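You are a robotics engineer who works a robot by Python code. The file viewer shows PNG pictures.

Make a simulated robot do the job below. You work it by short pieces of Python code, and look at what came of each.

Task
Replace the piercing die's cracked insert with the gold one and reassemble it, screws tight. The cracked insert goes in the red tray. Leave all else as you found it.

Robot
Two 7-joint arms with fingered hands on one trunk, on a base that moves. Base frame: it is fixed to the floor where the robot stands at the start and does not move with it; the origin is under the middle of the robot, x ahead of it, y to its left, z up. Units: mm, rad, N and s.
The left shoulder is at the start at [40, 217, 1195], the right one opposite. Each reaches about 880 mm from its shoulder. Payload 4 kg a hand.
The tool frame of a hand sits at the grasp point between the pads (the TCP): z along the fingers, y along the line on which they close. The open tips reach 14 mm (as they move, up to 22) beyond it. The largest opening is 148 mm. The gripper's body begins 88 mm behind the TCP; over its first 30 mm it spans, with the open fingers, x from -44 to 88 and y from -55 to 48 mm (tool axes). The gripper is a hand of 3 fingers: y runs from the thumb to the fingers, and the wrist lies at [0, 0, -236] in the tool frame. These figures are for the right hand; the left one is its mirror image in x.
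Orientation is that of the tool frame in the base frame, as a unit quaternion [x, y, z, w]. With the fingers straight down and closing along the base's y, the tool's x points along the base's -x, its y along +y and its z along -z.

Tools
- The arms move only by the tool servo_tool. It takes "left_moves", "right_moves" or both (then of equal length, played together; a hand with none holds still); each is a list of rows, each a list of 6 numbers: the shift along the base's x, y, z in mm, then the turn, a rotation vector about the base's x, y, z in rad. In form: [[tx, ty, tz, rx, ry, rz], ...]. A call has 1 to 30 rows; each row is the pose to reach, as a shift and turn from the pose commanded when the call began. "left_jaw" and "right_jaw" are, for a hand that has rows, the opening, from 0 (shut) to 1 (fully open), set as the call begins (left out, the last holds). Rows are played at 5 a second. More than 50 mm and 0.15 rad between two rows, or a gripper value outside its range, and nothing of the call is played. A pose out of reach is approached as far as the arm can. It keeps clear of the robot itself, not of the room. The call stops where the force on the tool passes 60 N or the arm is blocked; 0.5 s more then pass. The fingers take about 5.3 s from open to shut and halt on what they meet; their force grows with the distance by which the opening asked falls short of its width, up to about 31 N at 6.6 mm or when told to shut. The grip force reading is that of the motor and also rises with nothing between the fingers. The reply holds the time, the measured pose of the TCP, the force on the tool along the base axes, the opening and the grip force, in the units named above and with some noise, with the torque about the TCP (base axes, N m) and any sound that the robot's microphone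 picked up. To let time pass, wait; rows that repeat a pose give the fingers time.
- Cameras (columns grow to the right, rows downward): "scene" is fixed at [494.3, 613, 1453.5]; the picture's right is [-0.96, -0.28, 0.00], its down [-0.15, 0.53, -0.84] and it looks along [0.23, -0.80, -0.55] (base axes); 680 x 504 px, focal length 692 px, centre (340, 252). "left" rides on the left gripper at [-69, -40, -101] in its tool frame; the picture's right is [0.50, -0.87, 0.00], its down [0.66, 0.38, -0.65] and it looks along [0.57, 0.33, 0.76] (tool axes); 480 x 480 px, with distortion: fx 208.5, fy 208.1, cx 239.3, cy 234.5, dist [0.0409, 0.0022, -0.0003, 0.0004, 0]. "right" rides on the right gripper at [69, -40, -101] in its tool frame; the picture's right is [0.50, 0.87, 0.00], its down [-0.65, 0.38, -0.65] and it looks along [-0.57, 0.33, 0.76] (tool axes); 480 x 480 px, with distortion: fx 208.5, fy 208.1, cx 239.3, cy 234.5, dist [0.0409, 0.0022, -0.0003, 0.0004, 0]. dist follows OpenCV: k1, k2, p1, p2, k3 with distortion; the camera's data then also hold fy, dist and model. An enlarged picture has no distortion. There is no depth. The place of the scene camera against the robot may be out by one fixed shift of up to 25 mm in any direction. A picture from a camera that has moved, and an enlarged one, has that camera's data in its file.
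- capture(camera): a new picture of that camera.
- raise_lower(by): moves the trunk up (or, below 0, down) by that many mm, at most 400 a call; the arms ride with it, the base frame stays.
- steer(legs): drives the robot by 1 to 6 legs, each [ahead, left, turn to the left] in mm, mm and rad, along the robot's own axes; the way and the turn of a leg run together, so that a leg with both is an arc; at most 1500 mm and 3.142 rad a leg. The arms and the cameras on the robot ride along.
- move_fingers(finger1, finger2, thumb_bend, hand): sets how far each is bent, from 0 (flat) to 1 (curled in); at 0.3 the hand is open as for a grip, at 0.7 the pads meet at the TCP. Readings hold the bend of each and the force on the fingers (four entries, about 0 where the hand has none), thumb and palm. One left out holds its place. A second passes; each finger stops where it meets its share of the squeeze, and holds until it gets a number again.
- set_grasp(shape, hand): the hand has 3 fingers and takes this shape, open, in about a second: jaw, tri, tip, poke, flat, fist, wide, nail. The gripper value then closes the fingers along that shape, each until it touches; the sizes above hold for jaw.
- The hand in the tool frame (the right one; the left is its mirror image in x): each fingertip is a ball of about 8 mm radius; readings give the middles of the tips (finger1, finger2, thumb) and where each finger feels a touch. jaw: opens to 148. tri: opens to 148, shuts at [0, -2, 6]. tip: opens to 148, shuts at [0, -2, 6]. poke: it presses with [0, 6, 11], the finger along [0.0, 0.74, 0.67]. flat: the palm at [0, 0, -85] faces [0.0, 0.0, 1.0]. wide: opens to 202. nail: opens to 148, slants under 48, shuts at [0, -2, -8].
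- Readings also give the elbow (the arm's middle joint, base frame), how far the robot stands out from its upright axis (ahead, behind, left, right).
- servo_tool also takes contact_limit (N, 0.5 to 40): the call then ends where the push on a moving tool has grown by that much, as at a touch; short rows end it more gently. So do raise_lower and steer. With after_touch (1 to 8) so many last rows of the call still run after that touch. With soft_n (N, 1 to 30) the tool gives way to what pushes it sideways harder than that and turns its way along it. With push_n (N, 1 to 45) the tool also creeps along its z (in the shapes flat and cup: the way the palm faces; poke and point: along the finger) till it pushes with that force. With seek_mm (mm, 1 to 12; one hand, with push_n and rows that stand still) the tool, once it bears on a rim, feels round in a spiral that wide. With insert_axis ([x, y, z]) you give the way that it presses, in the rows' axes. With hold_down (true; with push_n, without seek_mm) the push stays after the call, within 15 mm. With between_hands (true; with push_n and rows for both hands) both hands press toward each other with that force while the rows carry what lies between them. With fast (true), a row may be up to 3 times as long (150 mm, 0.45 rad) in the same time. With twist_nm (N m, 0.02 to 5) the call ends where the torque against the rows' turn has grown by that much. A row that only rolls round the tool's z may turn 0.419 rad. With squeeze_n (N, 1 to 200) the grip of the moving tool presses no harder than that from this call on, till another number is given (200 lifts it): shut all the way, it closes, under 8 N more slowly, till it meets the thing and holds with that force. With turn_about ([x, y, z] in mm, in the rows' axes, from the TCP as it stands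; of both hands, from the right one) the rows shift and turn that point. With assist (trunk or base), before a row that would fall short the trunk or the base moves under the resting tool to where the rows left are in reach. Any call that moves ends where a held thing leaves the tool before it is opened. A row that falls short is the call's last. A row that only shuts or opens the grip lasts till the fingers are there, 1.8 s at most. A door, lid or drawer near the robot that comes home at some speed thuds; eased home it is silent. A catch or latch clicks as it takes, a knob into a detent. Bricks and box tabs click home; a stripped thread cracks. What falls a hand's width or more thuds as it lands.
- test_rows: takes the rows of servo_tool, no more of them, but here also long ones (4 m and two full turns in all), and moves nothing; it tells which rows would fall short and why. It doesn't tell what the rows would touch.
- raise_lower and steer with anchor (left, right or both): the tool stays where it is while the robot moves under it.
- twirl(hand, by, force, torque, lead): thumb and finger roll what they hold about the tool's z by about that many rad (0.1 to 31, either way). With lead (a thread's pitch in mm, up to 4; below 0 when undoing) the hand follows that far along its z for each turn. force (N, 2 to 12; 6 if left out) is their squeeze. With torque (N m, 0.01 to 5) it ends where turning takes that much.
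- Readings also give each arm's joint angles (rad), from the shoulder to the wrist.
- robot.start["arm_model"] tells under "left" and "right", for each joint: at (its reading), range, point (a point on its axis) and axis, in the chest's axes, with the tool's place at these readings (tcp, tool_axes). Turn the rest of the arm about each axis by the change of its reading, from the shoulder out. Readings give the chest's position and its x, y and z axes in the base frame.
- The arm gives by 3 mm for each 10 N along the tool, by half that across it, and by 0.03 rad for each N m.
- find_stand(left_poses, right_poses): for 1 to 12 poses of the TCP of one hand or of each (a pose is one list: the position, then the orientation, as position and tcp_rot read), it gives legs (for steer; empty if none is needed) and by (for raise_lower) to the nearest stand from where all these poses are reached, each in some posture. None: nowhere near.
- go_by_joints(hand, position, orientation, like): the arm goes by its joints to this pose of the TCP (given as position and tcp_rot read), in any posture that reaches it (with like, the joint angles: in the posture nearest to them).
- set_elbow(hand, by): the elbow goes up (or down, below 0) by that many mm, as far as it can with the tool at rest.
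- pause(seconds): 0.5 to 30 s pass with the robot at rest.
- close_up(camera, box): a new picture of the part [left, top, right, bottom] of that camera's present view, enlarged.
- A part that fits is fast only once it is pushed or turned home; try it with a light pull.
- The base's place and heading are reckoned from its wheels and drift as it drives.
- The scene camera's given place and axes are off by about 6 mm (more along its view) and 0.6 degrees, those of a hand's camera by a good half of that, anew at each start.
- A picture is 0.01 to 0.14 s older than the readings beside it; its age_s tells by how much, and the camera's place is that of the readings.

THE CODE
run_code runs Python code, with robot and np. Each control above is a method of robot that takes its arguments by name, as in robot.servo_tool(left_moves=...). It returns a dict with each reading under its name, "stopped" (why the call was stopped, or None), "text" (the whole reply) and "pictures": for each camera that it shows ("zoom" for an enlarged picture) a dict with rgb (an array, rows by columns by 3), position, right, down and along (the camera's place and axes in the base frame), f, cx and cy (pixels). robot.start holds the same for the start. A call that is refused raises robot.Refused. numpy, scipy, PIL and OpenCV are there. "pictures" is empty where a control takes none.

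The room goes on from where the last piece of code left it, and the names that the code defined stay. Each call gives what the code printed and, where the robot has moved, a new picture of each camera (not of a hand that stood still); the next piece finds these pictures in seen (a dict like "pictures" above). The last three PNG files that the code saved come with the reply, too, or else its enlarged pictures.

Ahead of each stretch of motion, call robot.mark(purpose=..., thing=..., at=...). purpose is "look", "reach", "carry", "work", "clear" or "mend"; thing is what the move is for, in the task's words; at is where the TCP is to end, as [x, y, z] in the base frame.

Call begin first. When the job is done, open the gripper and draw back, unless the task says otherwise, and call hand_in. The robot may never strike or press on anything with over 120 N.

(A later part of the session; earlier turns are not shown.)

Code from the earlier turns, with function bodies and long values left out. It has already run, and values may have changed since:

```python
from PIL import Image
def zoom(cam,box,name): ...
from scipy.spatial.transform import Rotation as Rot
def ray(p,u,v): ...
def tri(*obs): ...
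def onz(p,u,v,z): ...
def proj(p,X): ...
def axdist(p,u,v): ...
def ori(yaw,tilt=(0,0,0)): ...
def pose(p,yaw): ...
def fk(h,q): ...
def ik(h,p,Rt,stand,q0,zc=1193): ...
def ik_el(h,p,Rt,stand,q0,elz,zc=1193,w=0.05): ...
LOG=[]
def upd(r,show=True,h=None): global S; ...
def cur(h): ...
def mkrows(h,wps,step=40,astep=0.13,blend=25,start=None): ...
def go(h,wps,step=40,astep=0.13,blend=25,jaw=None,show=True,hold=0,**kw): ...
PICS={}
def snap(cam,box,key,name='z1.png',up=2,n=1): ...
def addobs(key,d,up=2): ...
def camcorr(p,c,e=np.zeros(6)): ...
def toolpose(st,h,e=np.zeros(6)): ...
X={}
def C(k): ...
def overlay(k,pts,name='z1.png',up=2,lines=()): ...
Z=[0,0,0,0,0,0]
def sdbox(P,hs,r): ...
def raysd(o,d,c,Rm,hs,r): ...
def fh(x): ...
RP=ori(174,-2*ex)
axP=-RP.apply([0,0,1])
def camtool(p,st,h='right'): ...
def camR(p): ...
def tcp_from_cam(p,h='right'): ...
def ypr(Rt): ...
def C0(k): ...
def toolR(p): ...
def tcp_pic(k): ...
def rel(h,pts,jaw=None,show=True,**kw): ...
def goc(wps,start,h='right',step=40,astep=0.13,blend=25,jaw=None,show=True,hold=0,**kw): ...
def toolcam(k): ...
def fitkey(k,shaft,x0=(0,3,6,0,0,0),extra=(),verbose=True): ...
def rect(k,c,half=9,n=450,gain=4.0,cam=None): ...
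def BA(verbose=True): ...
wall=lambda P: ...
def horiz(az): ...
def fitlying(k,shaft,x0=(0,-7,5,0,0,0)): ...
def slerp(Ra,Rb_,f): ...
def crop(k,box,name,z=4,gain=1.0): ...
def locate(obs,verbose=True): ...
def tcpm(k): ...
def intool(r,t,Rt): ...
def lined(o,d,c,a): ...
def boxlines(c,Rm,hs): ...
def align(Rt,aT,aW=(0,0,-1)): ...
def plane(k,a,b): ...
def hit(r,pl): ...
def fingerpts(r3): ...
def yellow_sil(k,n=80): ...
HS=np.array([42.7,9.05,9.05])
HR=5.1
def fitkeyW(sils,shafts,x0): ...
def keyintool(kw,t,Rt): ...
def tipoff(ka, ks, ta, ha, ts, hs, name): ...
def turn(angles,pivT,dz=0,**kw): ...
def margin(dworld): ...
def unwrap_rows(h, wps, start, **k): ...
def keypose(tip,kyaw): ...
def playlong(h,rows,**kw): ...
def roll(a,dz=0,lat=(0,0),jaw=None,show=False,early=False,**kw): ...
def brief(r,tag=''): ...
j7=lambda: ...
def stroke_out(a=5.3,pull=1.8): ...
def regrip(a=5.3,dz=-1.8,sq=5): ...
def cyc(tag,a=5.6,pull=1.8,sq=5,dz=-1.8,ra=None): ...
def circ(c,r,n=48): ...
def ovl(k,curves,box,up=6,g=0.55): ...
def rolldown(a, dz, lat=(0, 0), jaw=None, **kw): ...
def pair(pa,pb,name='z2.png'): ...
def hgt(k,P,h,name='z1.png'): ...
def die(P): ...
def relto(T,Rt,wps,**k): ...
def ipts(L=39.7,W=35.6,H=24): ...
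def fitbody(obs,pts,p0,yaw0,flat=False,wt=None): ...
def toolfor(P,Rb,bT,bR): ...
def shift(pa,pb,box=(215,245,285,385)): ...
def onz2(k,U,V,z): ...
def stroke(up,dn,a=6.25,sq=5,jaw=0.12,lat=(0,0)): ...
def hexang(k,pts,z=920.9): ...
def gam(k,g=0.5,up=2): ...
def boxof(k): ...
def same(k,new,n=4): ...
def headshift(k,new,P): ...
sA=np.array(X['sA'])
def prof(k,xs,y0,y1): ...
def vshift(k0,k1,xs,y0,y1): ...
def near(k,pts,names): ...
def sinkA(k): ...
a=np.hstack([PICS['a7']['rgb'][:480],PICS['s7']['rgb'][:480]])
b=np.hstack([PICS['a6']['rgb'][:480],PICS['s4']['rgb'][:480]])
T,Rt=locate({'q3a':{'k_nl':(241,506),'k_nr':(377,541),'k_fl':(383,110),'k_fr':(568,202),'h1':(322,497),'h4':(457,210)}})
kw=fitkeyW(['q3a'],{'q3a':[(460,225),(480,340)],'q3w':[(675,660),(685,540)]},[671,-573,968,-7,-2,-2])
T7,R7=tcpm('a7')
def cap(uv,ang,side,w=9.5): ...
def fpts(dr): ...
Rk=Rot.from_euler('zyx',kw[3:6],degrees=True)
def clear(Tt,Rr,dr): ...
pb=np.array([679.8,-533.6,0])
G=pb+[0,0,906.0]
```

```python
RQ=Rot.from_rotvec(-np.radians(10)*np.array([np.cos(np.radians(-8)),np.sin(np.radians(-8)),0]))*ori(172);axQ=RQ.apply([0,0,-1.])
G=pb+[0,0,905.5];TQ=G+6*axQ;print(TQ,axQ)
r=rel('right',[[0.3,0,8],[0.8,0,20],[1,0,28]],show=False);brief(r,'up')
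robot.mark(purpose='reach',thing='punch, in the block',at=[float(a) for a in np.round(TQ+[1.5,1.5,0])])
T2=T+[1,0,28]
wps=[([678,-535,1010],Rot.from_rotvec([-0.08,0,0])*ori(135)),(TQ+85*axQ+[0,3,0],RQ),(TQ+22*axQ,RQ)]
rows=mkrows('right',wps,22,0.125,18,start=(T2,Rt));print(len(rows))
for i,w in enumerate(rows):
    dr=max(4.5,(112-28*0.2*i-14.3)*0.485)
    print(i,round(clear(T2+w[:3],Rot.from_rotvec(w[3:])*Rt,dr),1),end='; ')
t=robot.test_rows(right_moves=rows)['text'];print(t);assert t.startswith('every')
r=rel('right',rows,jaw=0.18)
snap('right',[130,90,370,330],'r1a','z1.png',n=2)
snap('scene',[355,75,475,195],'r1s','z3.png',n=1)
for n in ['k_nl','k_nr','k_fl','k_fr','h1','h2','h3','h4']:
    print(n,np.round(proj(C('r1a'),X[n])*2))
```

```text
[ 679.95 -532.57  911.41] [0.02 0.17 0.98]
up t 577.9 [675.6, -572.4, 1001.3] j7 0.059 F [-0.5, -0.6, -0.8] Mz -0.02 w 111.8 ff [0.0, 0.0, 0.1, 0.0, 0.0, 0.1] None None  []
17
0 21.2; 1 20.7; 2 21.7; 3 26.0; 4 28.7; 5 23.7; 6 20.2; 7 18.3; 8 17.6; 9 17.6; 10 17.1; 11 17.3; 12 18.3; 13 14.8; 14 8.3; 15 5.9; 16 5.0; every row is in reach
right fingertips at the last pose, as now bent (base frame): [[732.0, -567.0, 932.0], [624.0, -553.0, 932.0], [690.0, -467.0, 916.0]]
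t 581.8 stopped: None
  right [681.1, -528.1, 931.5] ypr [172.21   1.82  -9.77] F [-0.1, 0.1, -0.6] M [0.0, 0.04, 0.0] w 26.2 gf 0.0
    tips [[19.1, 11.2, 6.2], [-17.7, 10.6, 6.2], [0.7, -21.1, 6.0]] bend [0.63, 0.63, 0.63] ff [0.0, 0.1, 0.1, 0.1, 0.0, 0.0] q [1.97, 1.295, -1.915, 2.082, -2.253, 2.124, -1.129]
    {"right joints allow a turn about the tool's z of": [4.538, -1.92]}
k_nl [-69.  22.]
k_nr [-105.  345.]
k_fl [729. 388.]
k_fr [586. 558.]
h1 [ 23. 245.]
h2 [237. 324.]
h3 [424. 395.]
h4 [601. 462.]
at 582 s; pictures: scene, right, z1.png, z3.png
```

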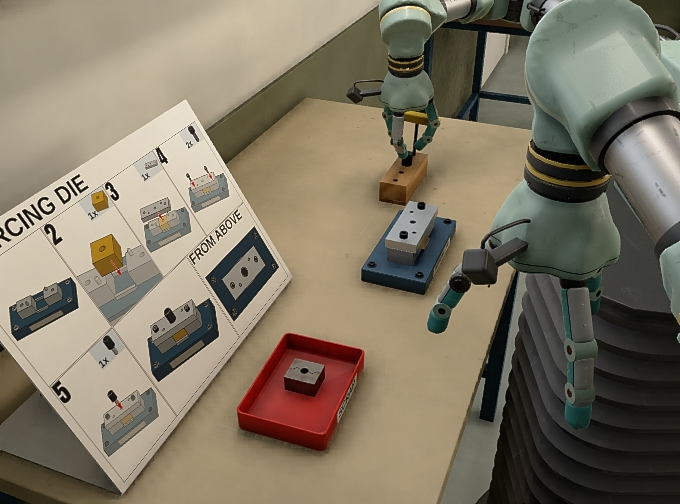

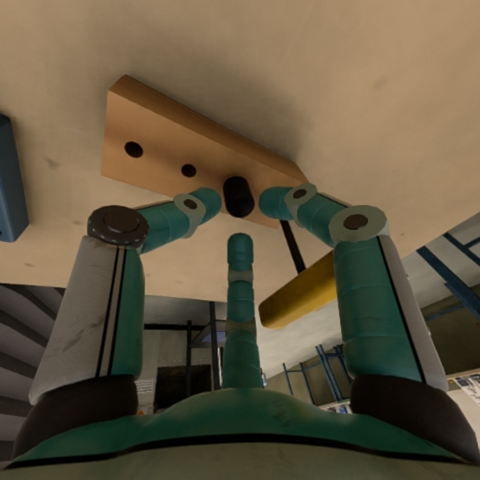

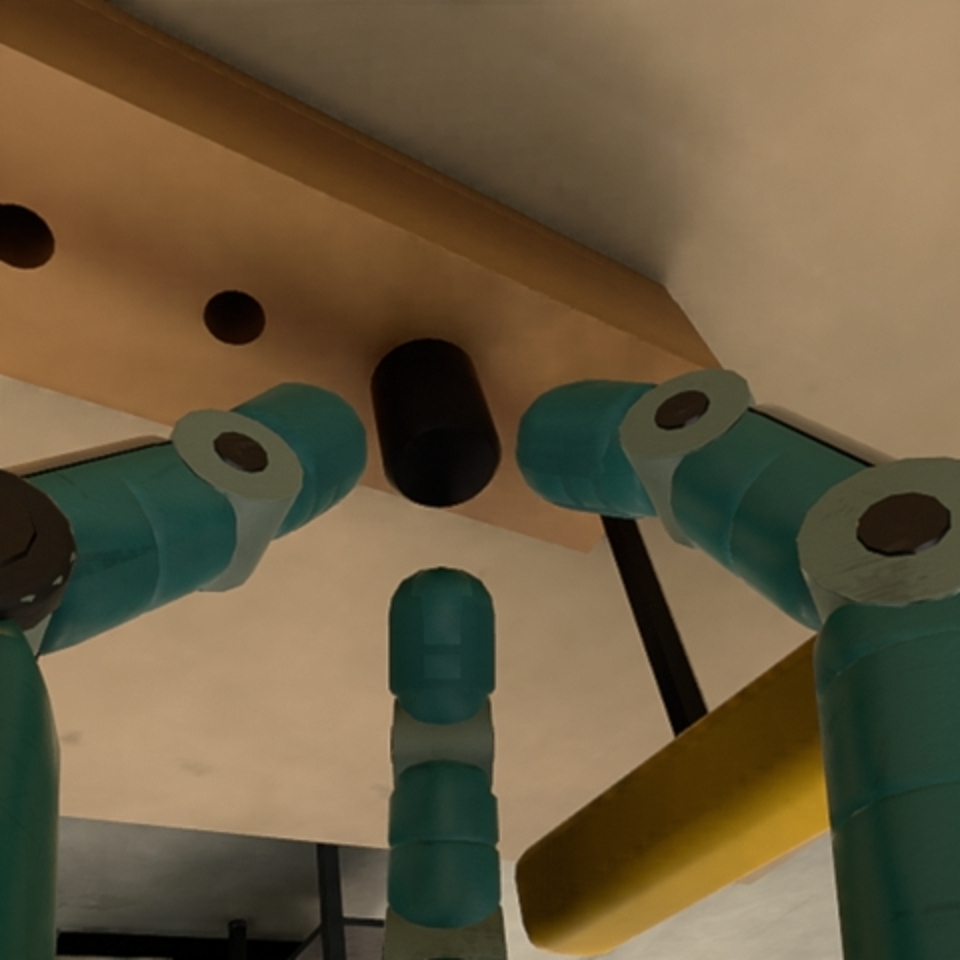

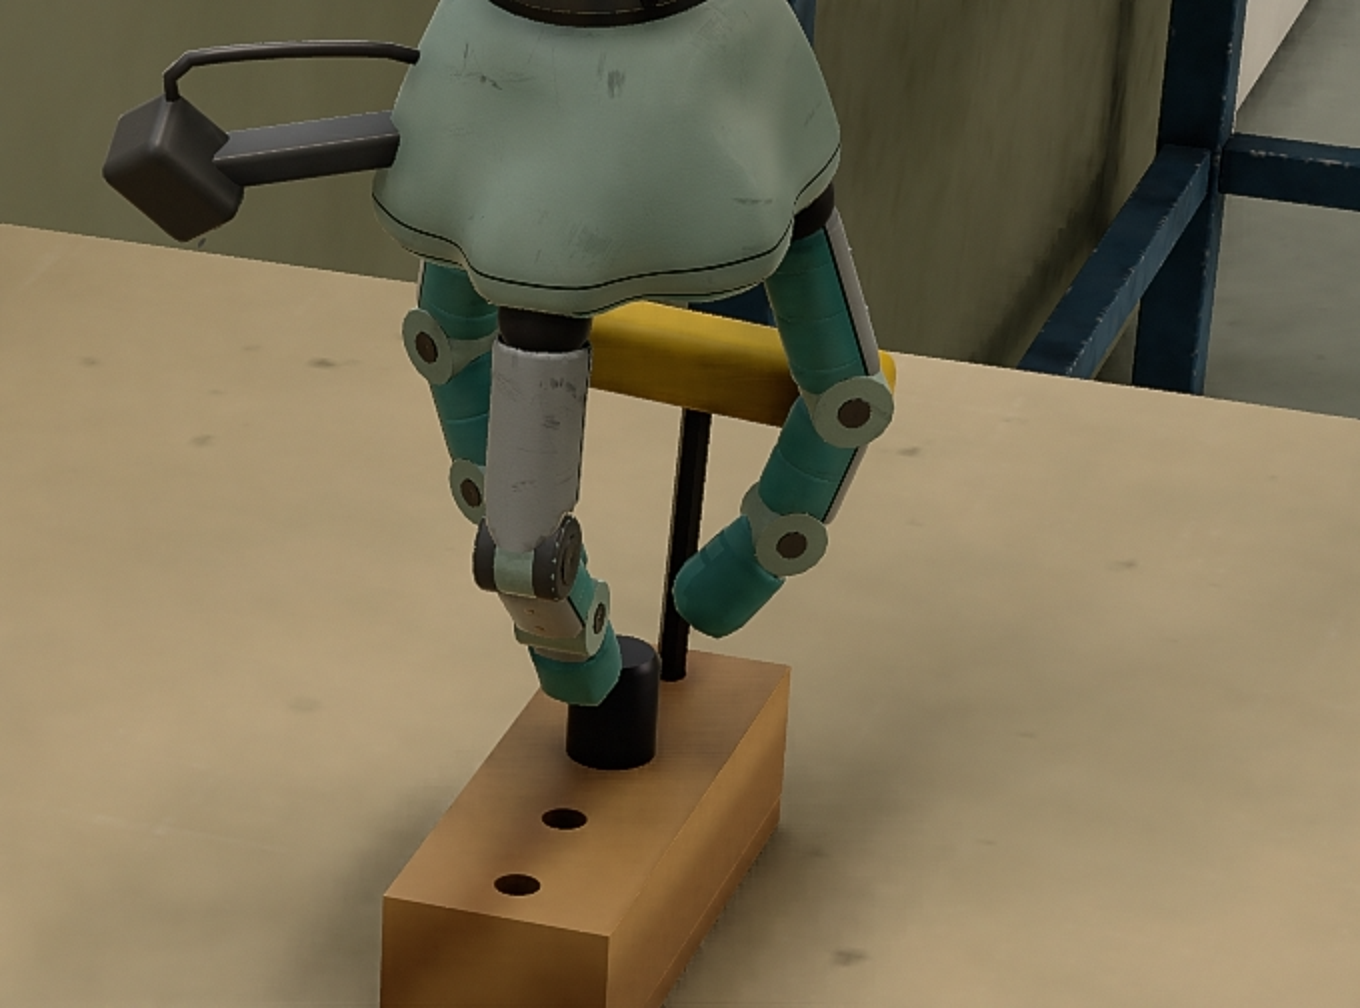

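```python
T,Rt=locate({'r1a':{'h1':(18,236),'h2':(235,317),'k_fr':(588,552)}});print(T,ypr(Rt),TQ+22*axQ)
e=TQ+22*axQ-T;assert np.linalg.norm(e[:2])<3
rows=[list(TQ+s*axQ-T-np.array([0,0.05*s,0])) for s in (17,12,7,3,0)];print(np.round(rows,1))
r=rel('right',rows,contact_limit=3,show=False);brief(r,'down')
assert not r['stopped']
r=rel('right',[Z,Z],jaw=0,squeeze_n=12)
snap('right',[190,170,290,270],'r2a',None,n=2);gam('r2a',0.6).save('z1.png')
snap('scene',[355,75,475,195],'r2s','z3.png',n=1)
```

```text
loc e [-1.5  -0.56 -0.27 -0.06  0.03 -0.11] max res 1.2
[ 680.23 -530.08  931.75] [172.01   1.71  -9.77] [ 680.48 -528.79  933.07]
[[  0.1  -0.4  -3.6]
 [  0.   -1.   -8.5]
 [ -0.1  -1.6 -13.4]
 [ -0.2  -2.1 -17.4]
 [ -0.3  -2.5 -20.3]]
down t 583.2 [682.4, -530.3, 912.6] j7 -1.096 F [0.2, -0.2, 0.3] Mz 0.0 w 26.2 ff [0.0, 0.1, 0.0, 0.0, 0.1, 0.1] None None  []
t 584.6 stopped: None
  right [682.1, -530.4, 912.4] ypr [172.2    1.7   -9.77] F [0.3, -0.3, 0.2] M [-0.03, 0.01, -0.01] w 15.7 gf 12.3
    tips [[13.3, 6.6, 6.4], [-13.9, 7.9, 4.8], [0.2, -14.6, 5.9]] bend [0.67, 0.66, 0.66] ff [10.5, 10.4, 0.0, 0.0, 10.0, 0.0] q [1.918, 1.306, -1.918, 2.086, -2.258, 2.065, -1.096]
    {'left_mean force': [-0.05, 0.0, 0.02], 'right_mean force': [0.04, 0.14, 0.08], 'right_touch': [[8.4, 4.7, 5.6], [-10.3, 5.3, 5.5], [-2.0, -9.8, 5.6]], "right joints allow a turn about the tool's z of": [4.538, -1.92]}
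at 585 s; pictures: scene, right, z1.png, z3.png
```

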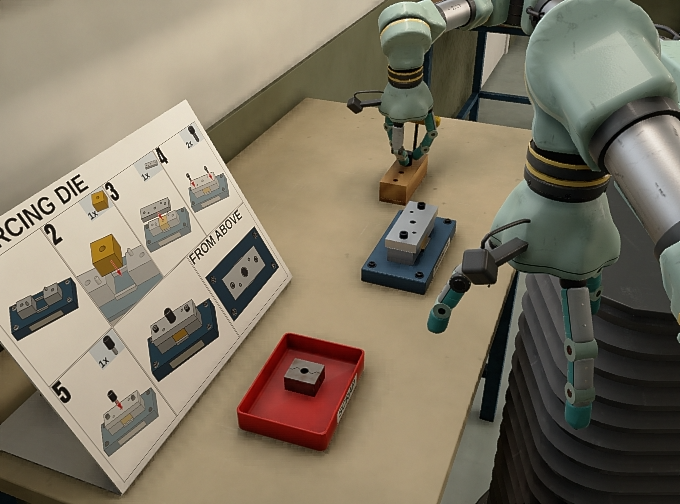

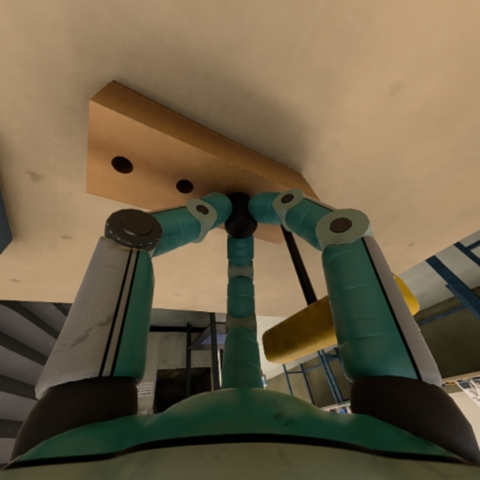

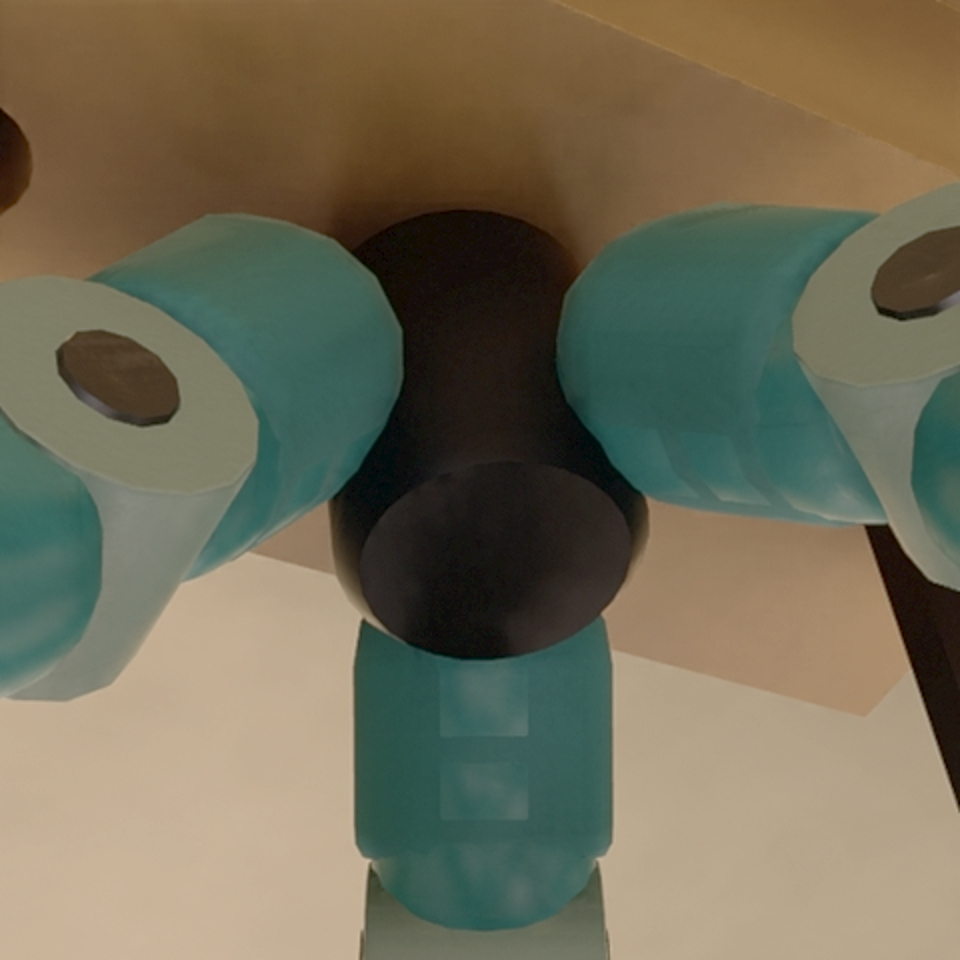

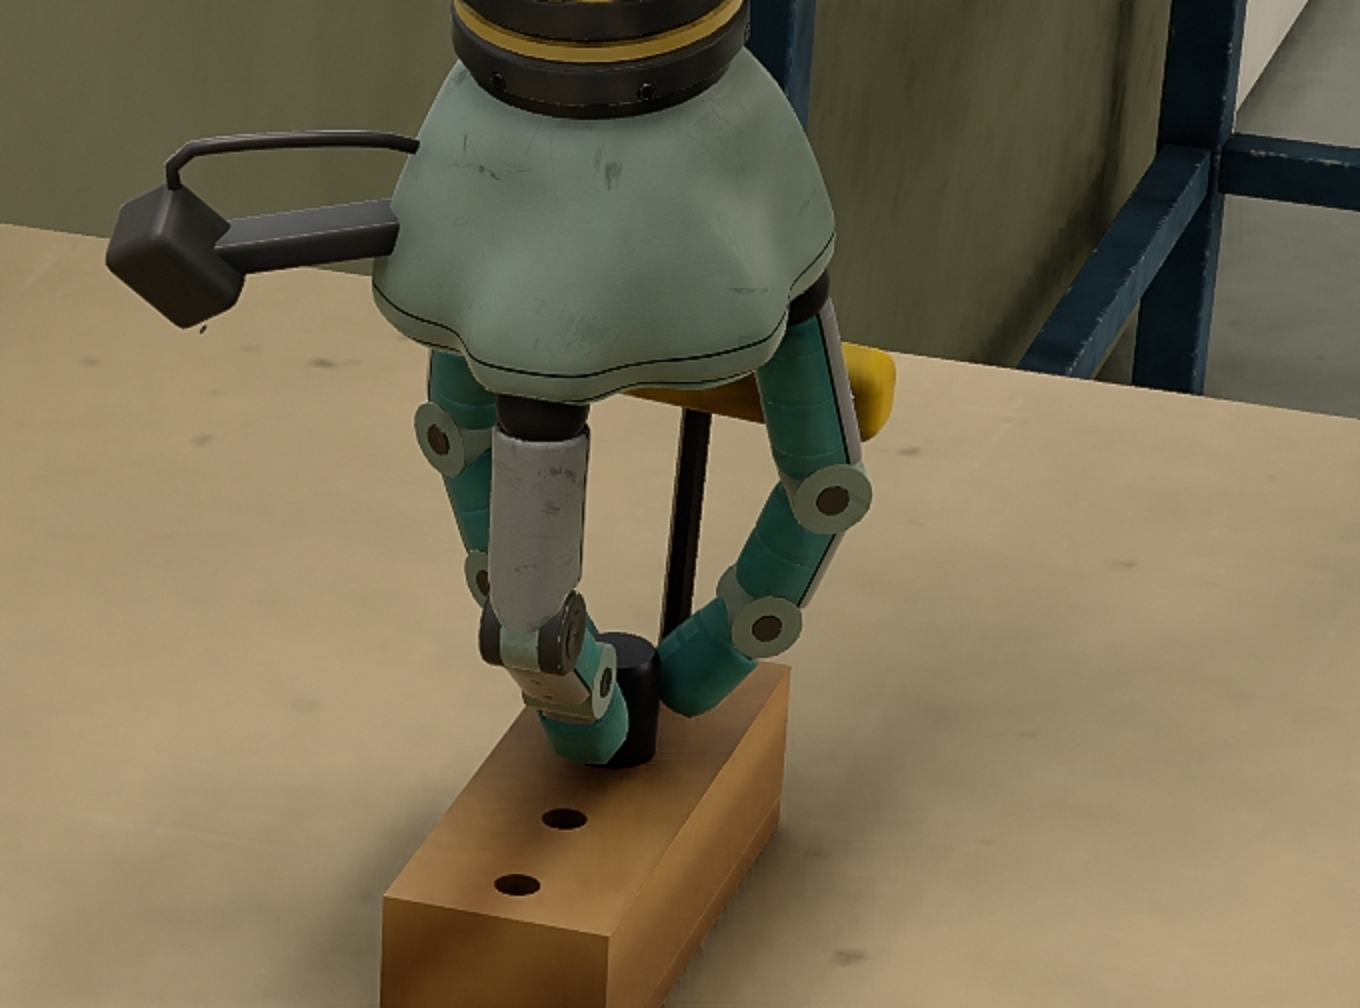

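```python
ph=np.array(X['ph']);robot.mark(purpose='carry',thing='punch: back into the die',at=[625.5,-290.5,935.5])
r=rel('right',[[0,0,4],[0,0,11],[0,0,19],[0,0.3,27]],show=False);brief(r,'lift')
assert r['right_gripper_width']>11 and not r['stopped'] and r['right_force'][2]>-3
p,Rr=cur('right')
wps=[(p+[0,8,30],None),([625.3,-291.0,975],None),([625.3,-290.5,962],None)]
r=go('right',wps,step=30,blend=14)
snap('right',[190,150,290,250],'r3a',None,n=2);gam('r3a',0.6).save('z1.png')
snap('scene',[385,190,445,235],'r3s',None,n=2);gam('r3s',0.6).save('z3.png')
snap('right',[60,60,420,420],'r3w','z4.png',n=2)
print(proj(C('r3a'),ph)*2,proj(C('r3s'),ph)*2)
```

```text
lift t 585.9 [681.0, -530.8, 938.6] j7 -1.15 F [0.5, 0.3, -0.6] Mz -0.01 w 15.8 ff [10.5, 10.6, 0.0, 0.0, 10.2, 0.0] [[7.8, 3.2, 4.6], [-9.5, 5.2, 5.3], [-1.3, -9.4, 7.5]] None  []
t 589.2 stopped: None
  right [627.1, -290.0, 960.9] ypr [172.2    1.7   -9.77] F [-0.1, 0.9, 0.1] M [-0.01, -0.01, 0.0] w 15.8 gf 12.0
    tips [[13.3, 6.6, 6.4], [-13.9, 7.9, 4.8], [0.2, -14.6, 5.9]] bend [0.67, 0.66, 0.66] ff [9.9, 11.2, 0.0, 0.1, 10.4, 0.0] q [1.785, 0.672, -1.597, 2.161, -2.058, 2.145, -0.412]
    {'right_touch': [[7.9, 3.7, 4.8], [-10.3, 5.0, 5.0], [-0.8, -9.9, 5.8]], "right joints allow a turn about the tool's z of": [3.84, -2.618]}
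[382.16 295.99] [634.89 715.1 ]
at 589 s; pictures: scene, right, z1.png, z3.png, z4.png
```

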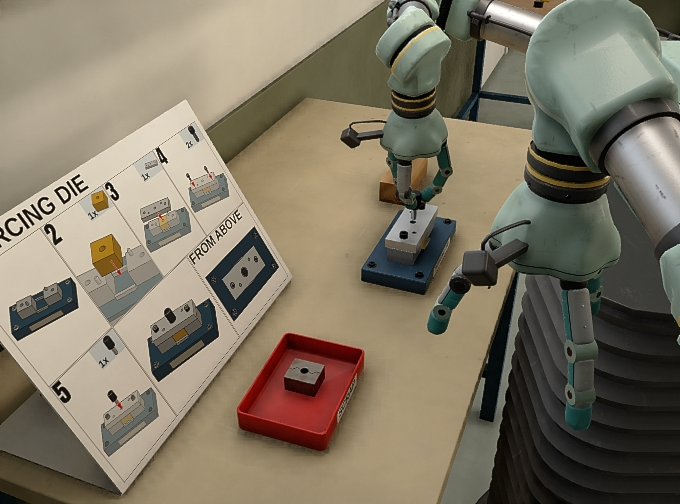

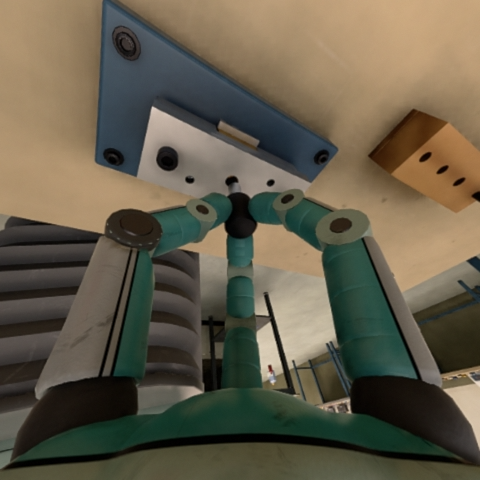

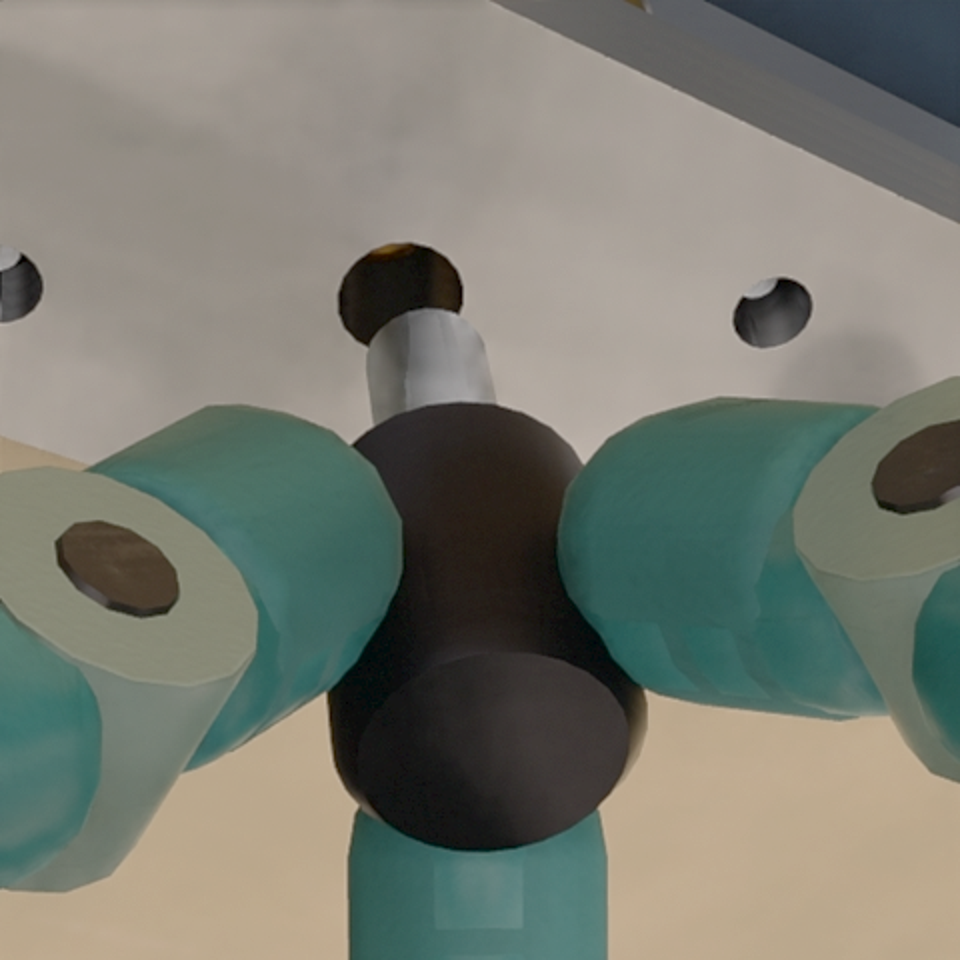

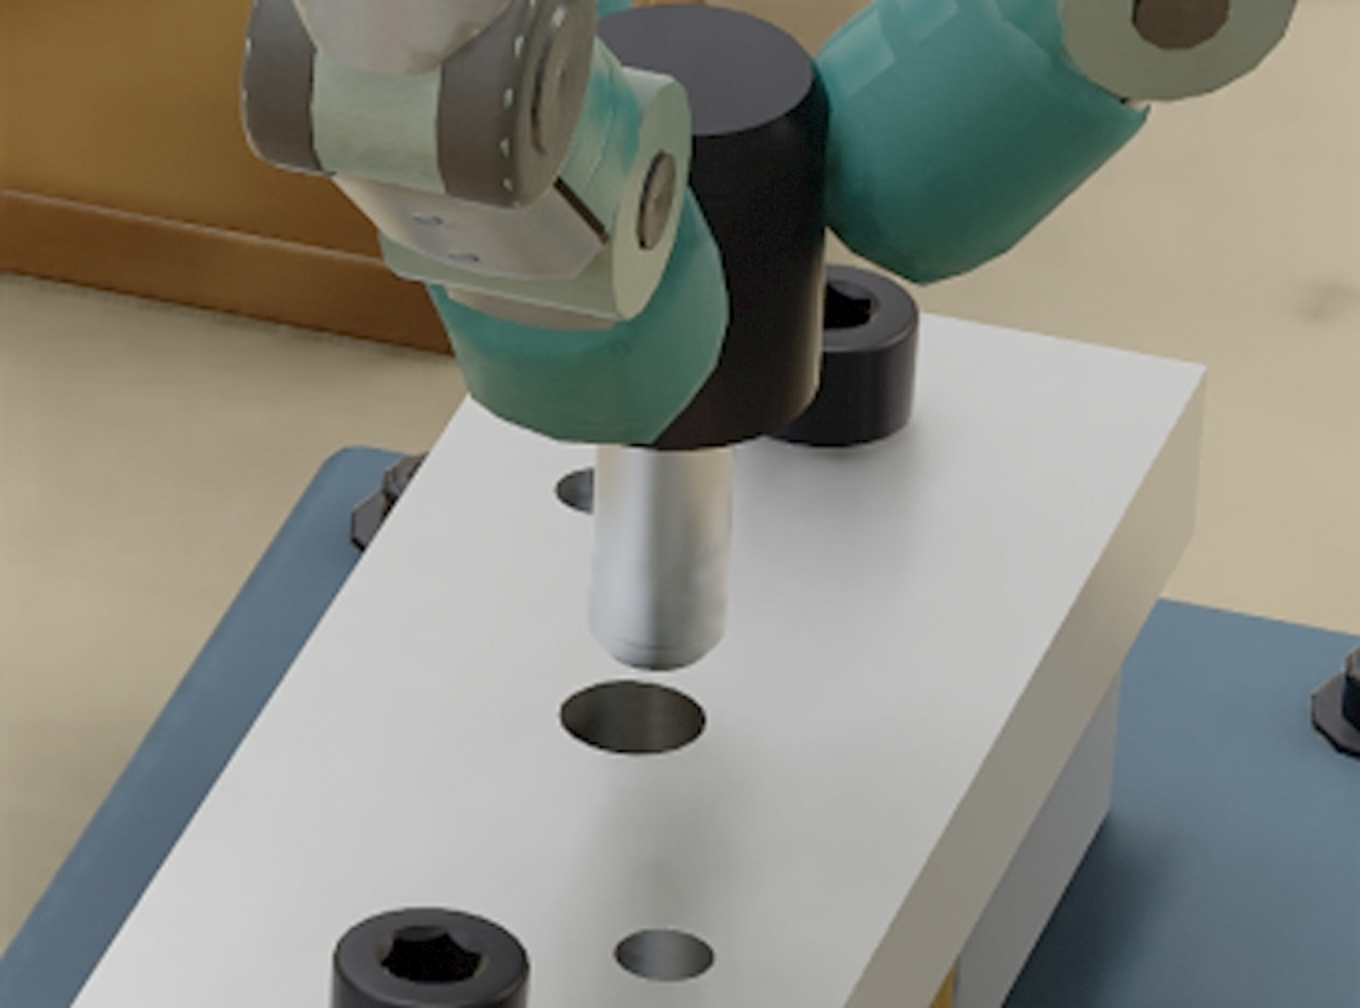

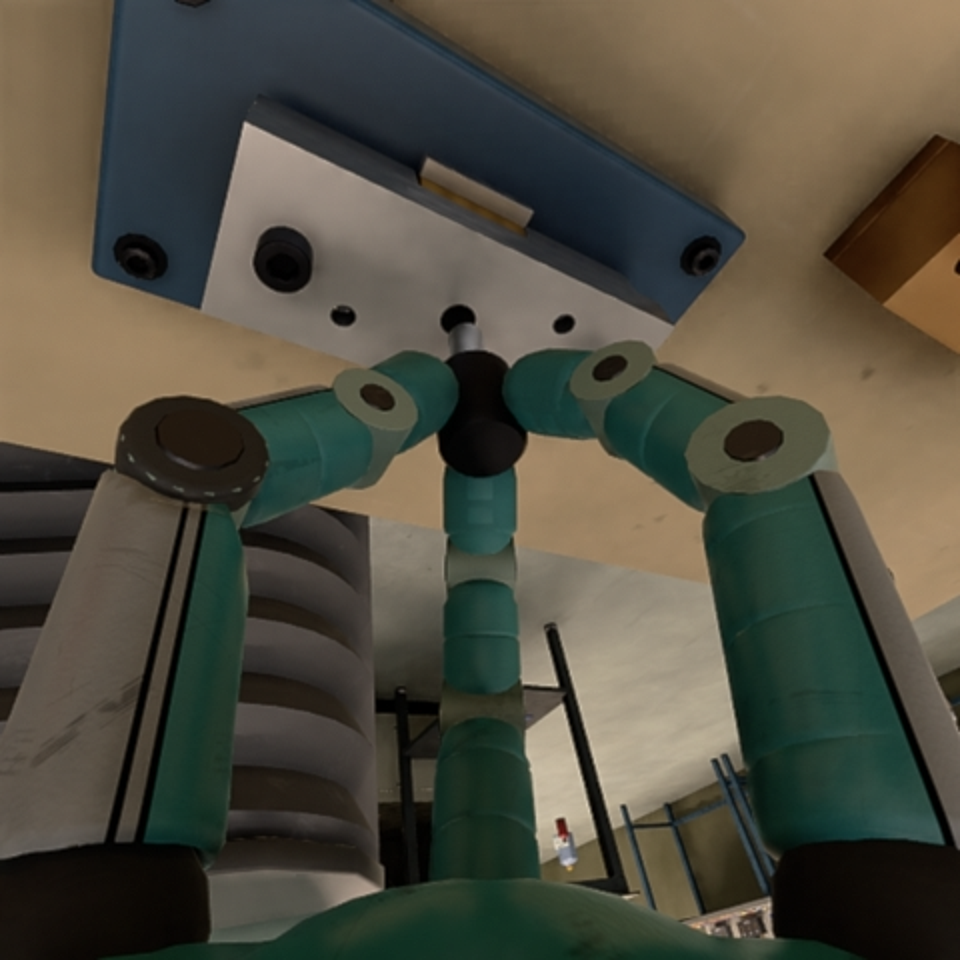

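```python
T,Rt=locate({'r3a':{'ph':(401,295),'dB':(773,312)},'r3w':{'p_nl':(245,121),'p_nr':(200,307),'dA':(343,315)}});print(T,ypr(Rt))
d=tipoff('r3a','r3s',(427,361),(401,295),(657,622),(633,717),'ph')
lo=tri((C('r3a'),427/2,361/2),(C('r3s'),657/2,622/2));hi=tri((C('r3a'),494/2,752/2),(C('r3s'),688/2,70/2));print(lo,hi)
a=hi[0]-lo[0];print(a,np.degrees(a[:2]/a[2]))
```

```text
loc e [-0.7   1.22 -0.41  0.09  0.04  0.15] max res 3.3
[ 624.19 -290.96  962.04] [172.32   1.67  -9.67]
offset [ 1.07  1.68 -6.95] res px [ 0.39  1.85 -1.39  0.97]
(array([ 623.37, -293.35,  920.59]), [0.1, 0.1]) (array([ 623.47, -291.44,  964.99]), [0.2, 0.2])
[ 0.1   1.91 44.4 ] [0.13 2.47]
at 589 s; pictures: none, as the robot has not moved
```

```python
rx=np.radians(2.4);v=lo[0]-T;sh_=d[:2]-(Rot.from_rotvec([rx,0,0]).apply(v)-v)[:2];print(sh_)
rows=[[sh_[0]*.6,sh_[1]*.6,-0.8,rx*.6,0,0]]+[[sh_[0],sh_[1],z,rx,0,0] for z in (-2,-4.5,-7.5,-11,-15,-18.5,-22,-25,-27,-28,-28.8)]
r=rel('right',rows,contact_limit=4)
snap('scene',[380,195,450,247],'r4s',None,n=2);gam('r4s',0.6).save('z1.png')
snap('right',[170,140,310,280],'r4a',None,n=2);gam('r4a',0.6).save('z3.png')
```

```text
[ 1.07 -0.06]
t 591.9 stopped: None
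  right [627.6, -289.7, 934.5] ypr [172.16   1.44  -7.61] F [-0.8, -1.0, 1.7] M [-0.04, 0.01, -0.01] w 15.8 gf 11.9
    tips [[11.8, 7.3, 6.0], [-13.9, 7.9, 4.8], [0.2, -14.6, 5.9]] bend [0.67, 0.66, 0.66] ff [10.1, 12.2, 0.1, 0.0, 10.3, 0.0] q [1.716, 0.7, -1.6, 2.187, -2.101, 2.077, -0.377]
    {'right_touch': [[7.7, 5.1, 5.7], [-9.4, 5.4, 5.2], [-1.1, -10.1, 5.4]], "right joints allow a turn about the tool's z of": [3.84, -2.793]}
at 592 s; pictures: scene, right, z1.png, z3.png
```

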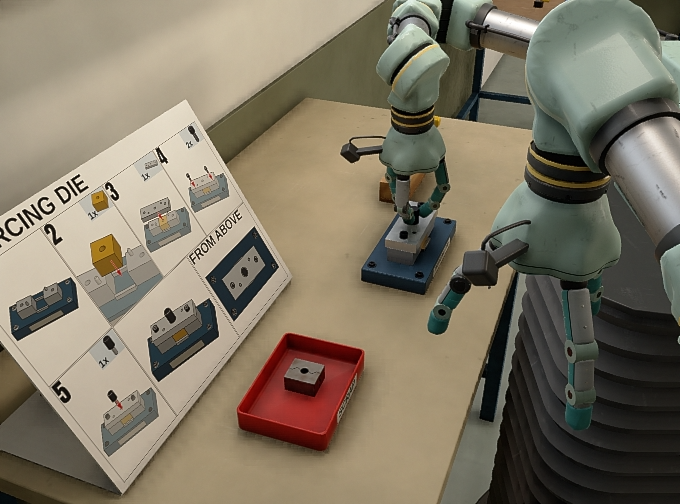

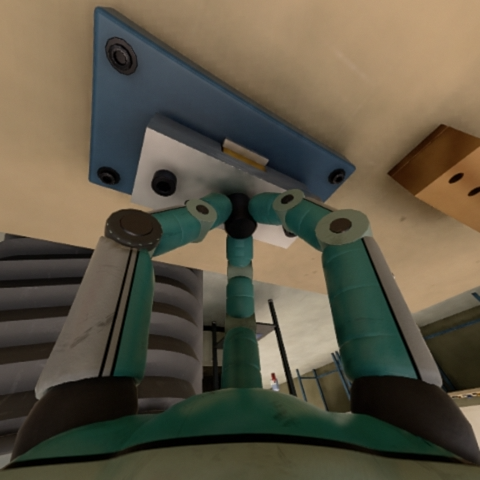

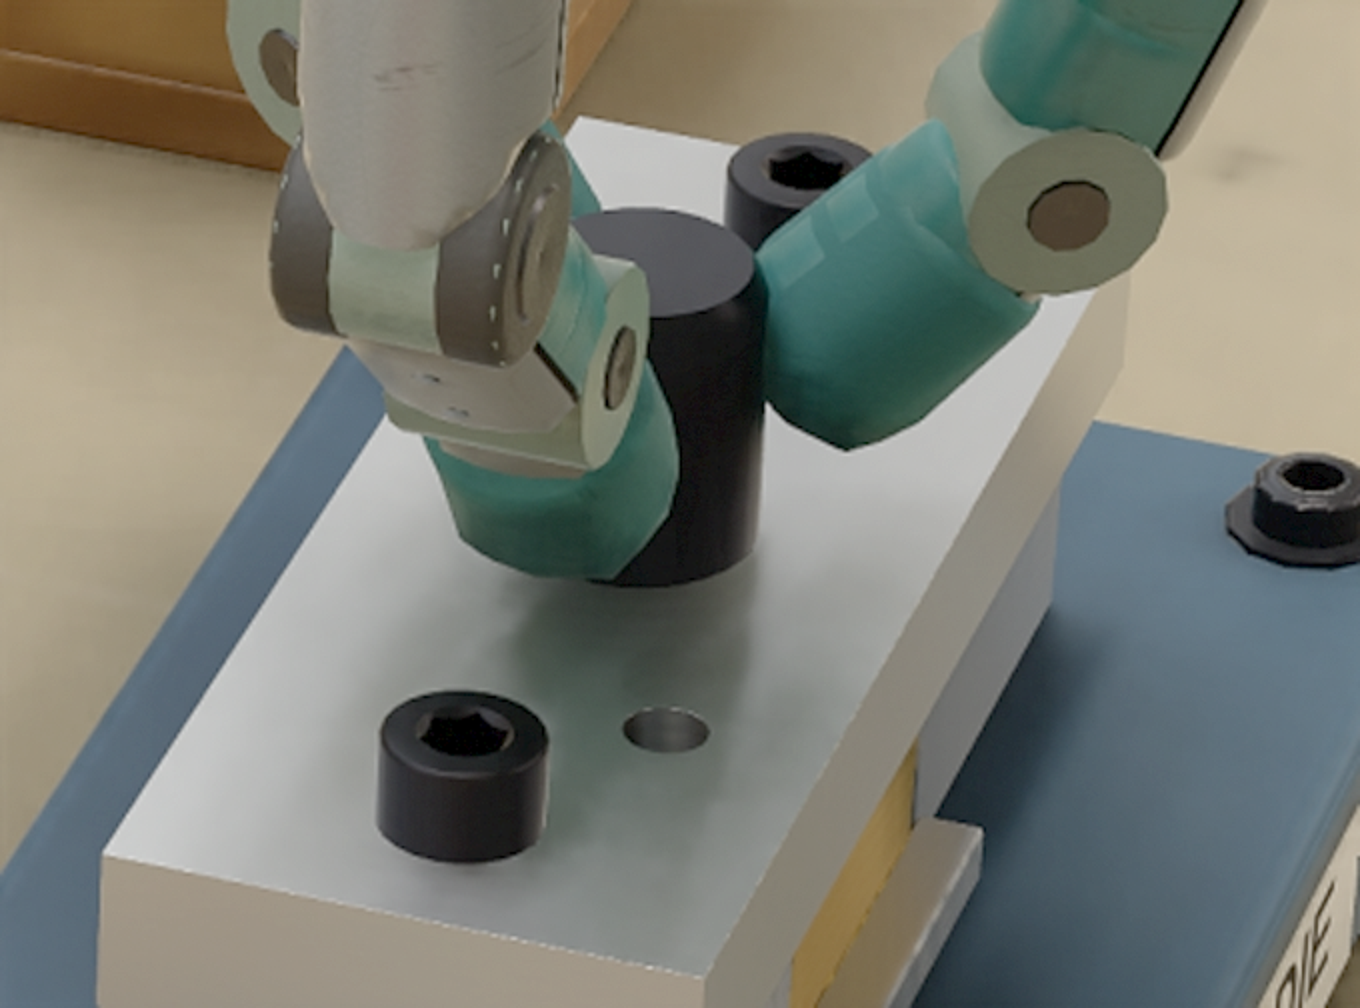

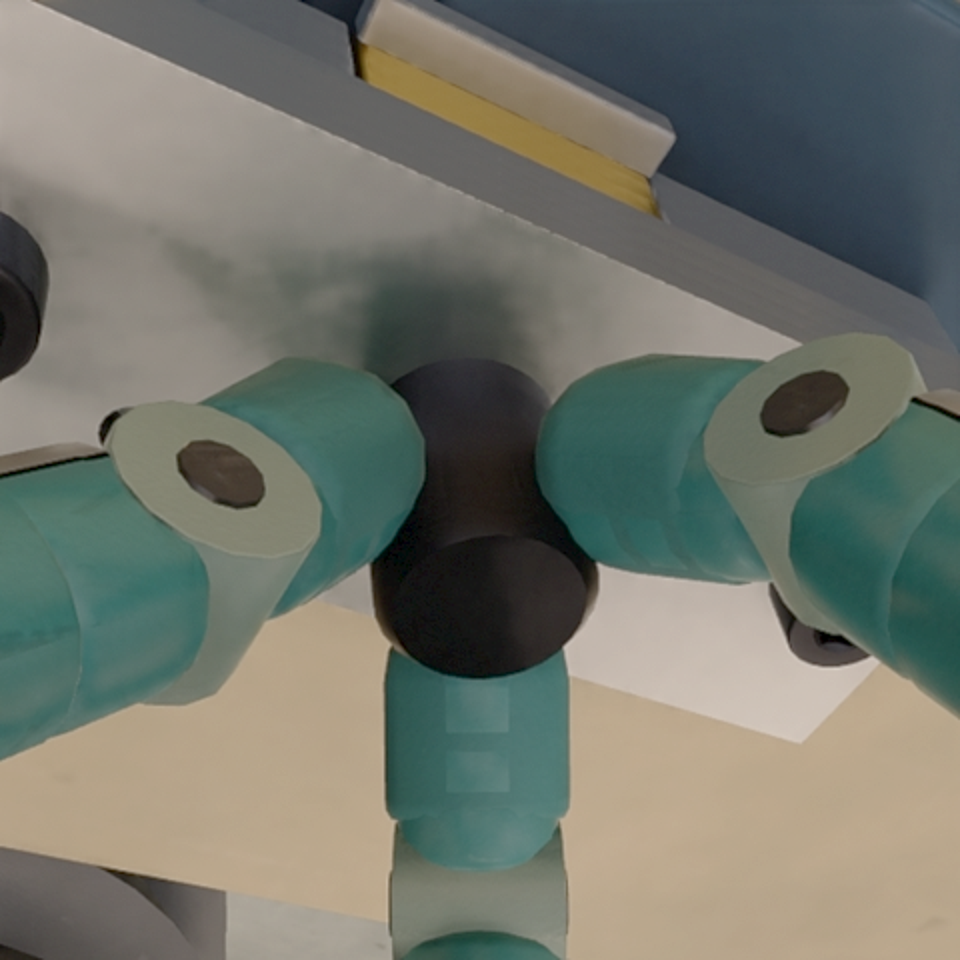

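```python
robot.mark(purpose='clear',thing='punch',at=[590,-330,1075])
r=rel('right',[Z],jaw=0.25,show=False);brief(r,'open')
p,Rr=cur('right')
wps=[(p+[0,2,50],None),([590,-330,1075],ori(165))]
rows=mkrows('right',wps,30,0.12,15)
t=robot.test_rows(right_moves=rows)['text'];print(t);assert t.startswith('every')
r=rel('right',rows,jaw=0.5)
same('s2','fin2',n=3)
pt=np.array([*ph[:2],937.3]);u,v=proj(C('s2'),pt);print(u,v)
a=np.hstack([PICS['s2']['rgb'][150:450,200:460],PICS['fin2']['rgb'][150:450,200:460]])
Image.fromarray((255*(a/255.)**.6).astype(np.uint8)).resize((1560,900),Image.BICUBIC).save('z1.png')
print('punch',shift(PICS['s2'],PICS['fin2'],[int(u-30),int(v-16),int(u+22),int(v+66)]),proj(C('s2'),pt+[0,0,1])-[u,v])
same('s35','fin35');headshift('s35','fin35',sA)
snap('scene',[402,186,442,216],'finB',None,n=3);print('B',vshift('n9s','finB',(376,392),270,295))
snap('scene',[225,320,395,460],'fintray','z3.png',n=2)
f0=robot.start['pictures']['scene']['rgb'];f1=robot.capture(camera='scene')['pictures']['scene']['rgb']
Image.fromarray(np.hstack([f0,f1])).save('z4.png')
print([ (l['time'],k,l[k]) for l in LOG for k in l if 'sound' in k or 'heard' in k or 'micro' in k])
```

```text
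open t 593.1 [628.5, -289.1, 934.6] j7 -0.377 F [0.3, -0.8, 0.3] Mz 0.01 w 37.5 ff [0.1, 0.1, 0.1, 0.0, 0.1, 0.1] None None  []
every row is in reach
right fingertips at the last pose, as now bent (base frame): [[607.0, -349.0, 1068.0], [563.0, -337.0, 1068.0], [595.0, -305.0, 1068.0]]
t 595.0 stopped: None
  right [587.8, -332.2, 1073.1] ypr [165.18  -0.14   0.21] F [0.2, 0.0, 0.2] M [-0.02, 0.02, -0.01] w 73.6 gf 0.0
    tips [[38.4, 23.0, 5.8], [-38.5, 21.8, 5.2], [-0.3, -45.6, 6.0]] bend [0.5, 0.5, 0.5] ff [0.0, 0.0, 0.1, 0.0, 0.1, 0.0] q [1.984, 0.874, -1.367, 2.253, -1.827, 2.234, -0.374]
    {"right joints allow a turn about the tool's z of": [3.665, -2.618]}
335.5288474597581 227.57341172772757
punch (array([-0.5 , -0.25], dtype=float32), 0.993) [ 0.14 -2.19]
s35 px [0.33 0.14] 0.987 -> dz mm -0.029 dx -0.059
B (np.float64(1.5), np.float64(0.9938))
[(40.5, 'heard', 'thud, thud, thud')]
at 595 s; pictures: scene, right, z1.png, z3.png, z4.png
```

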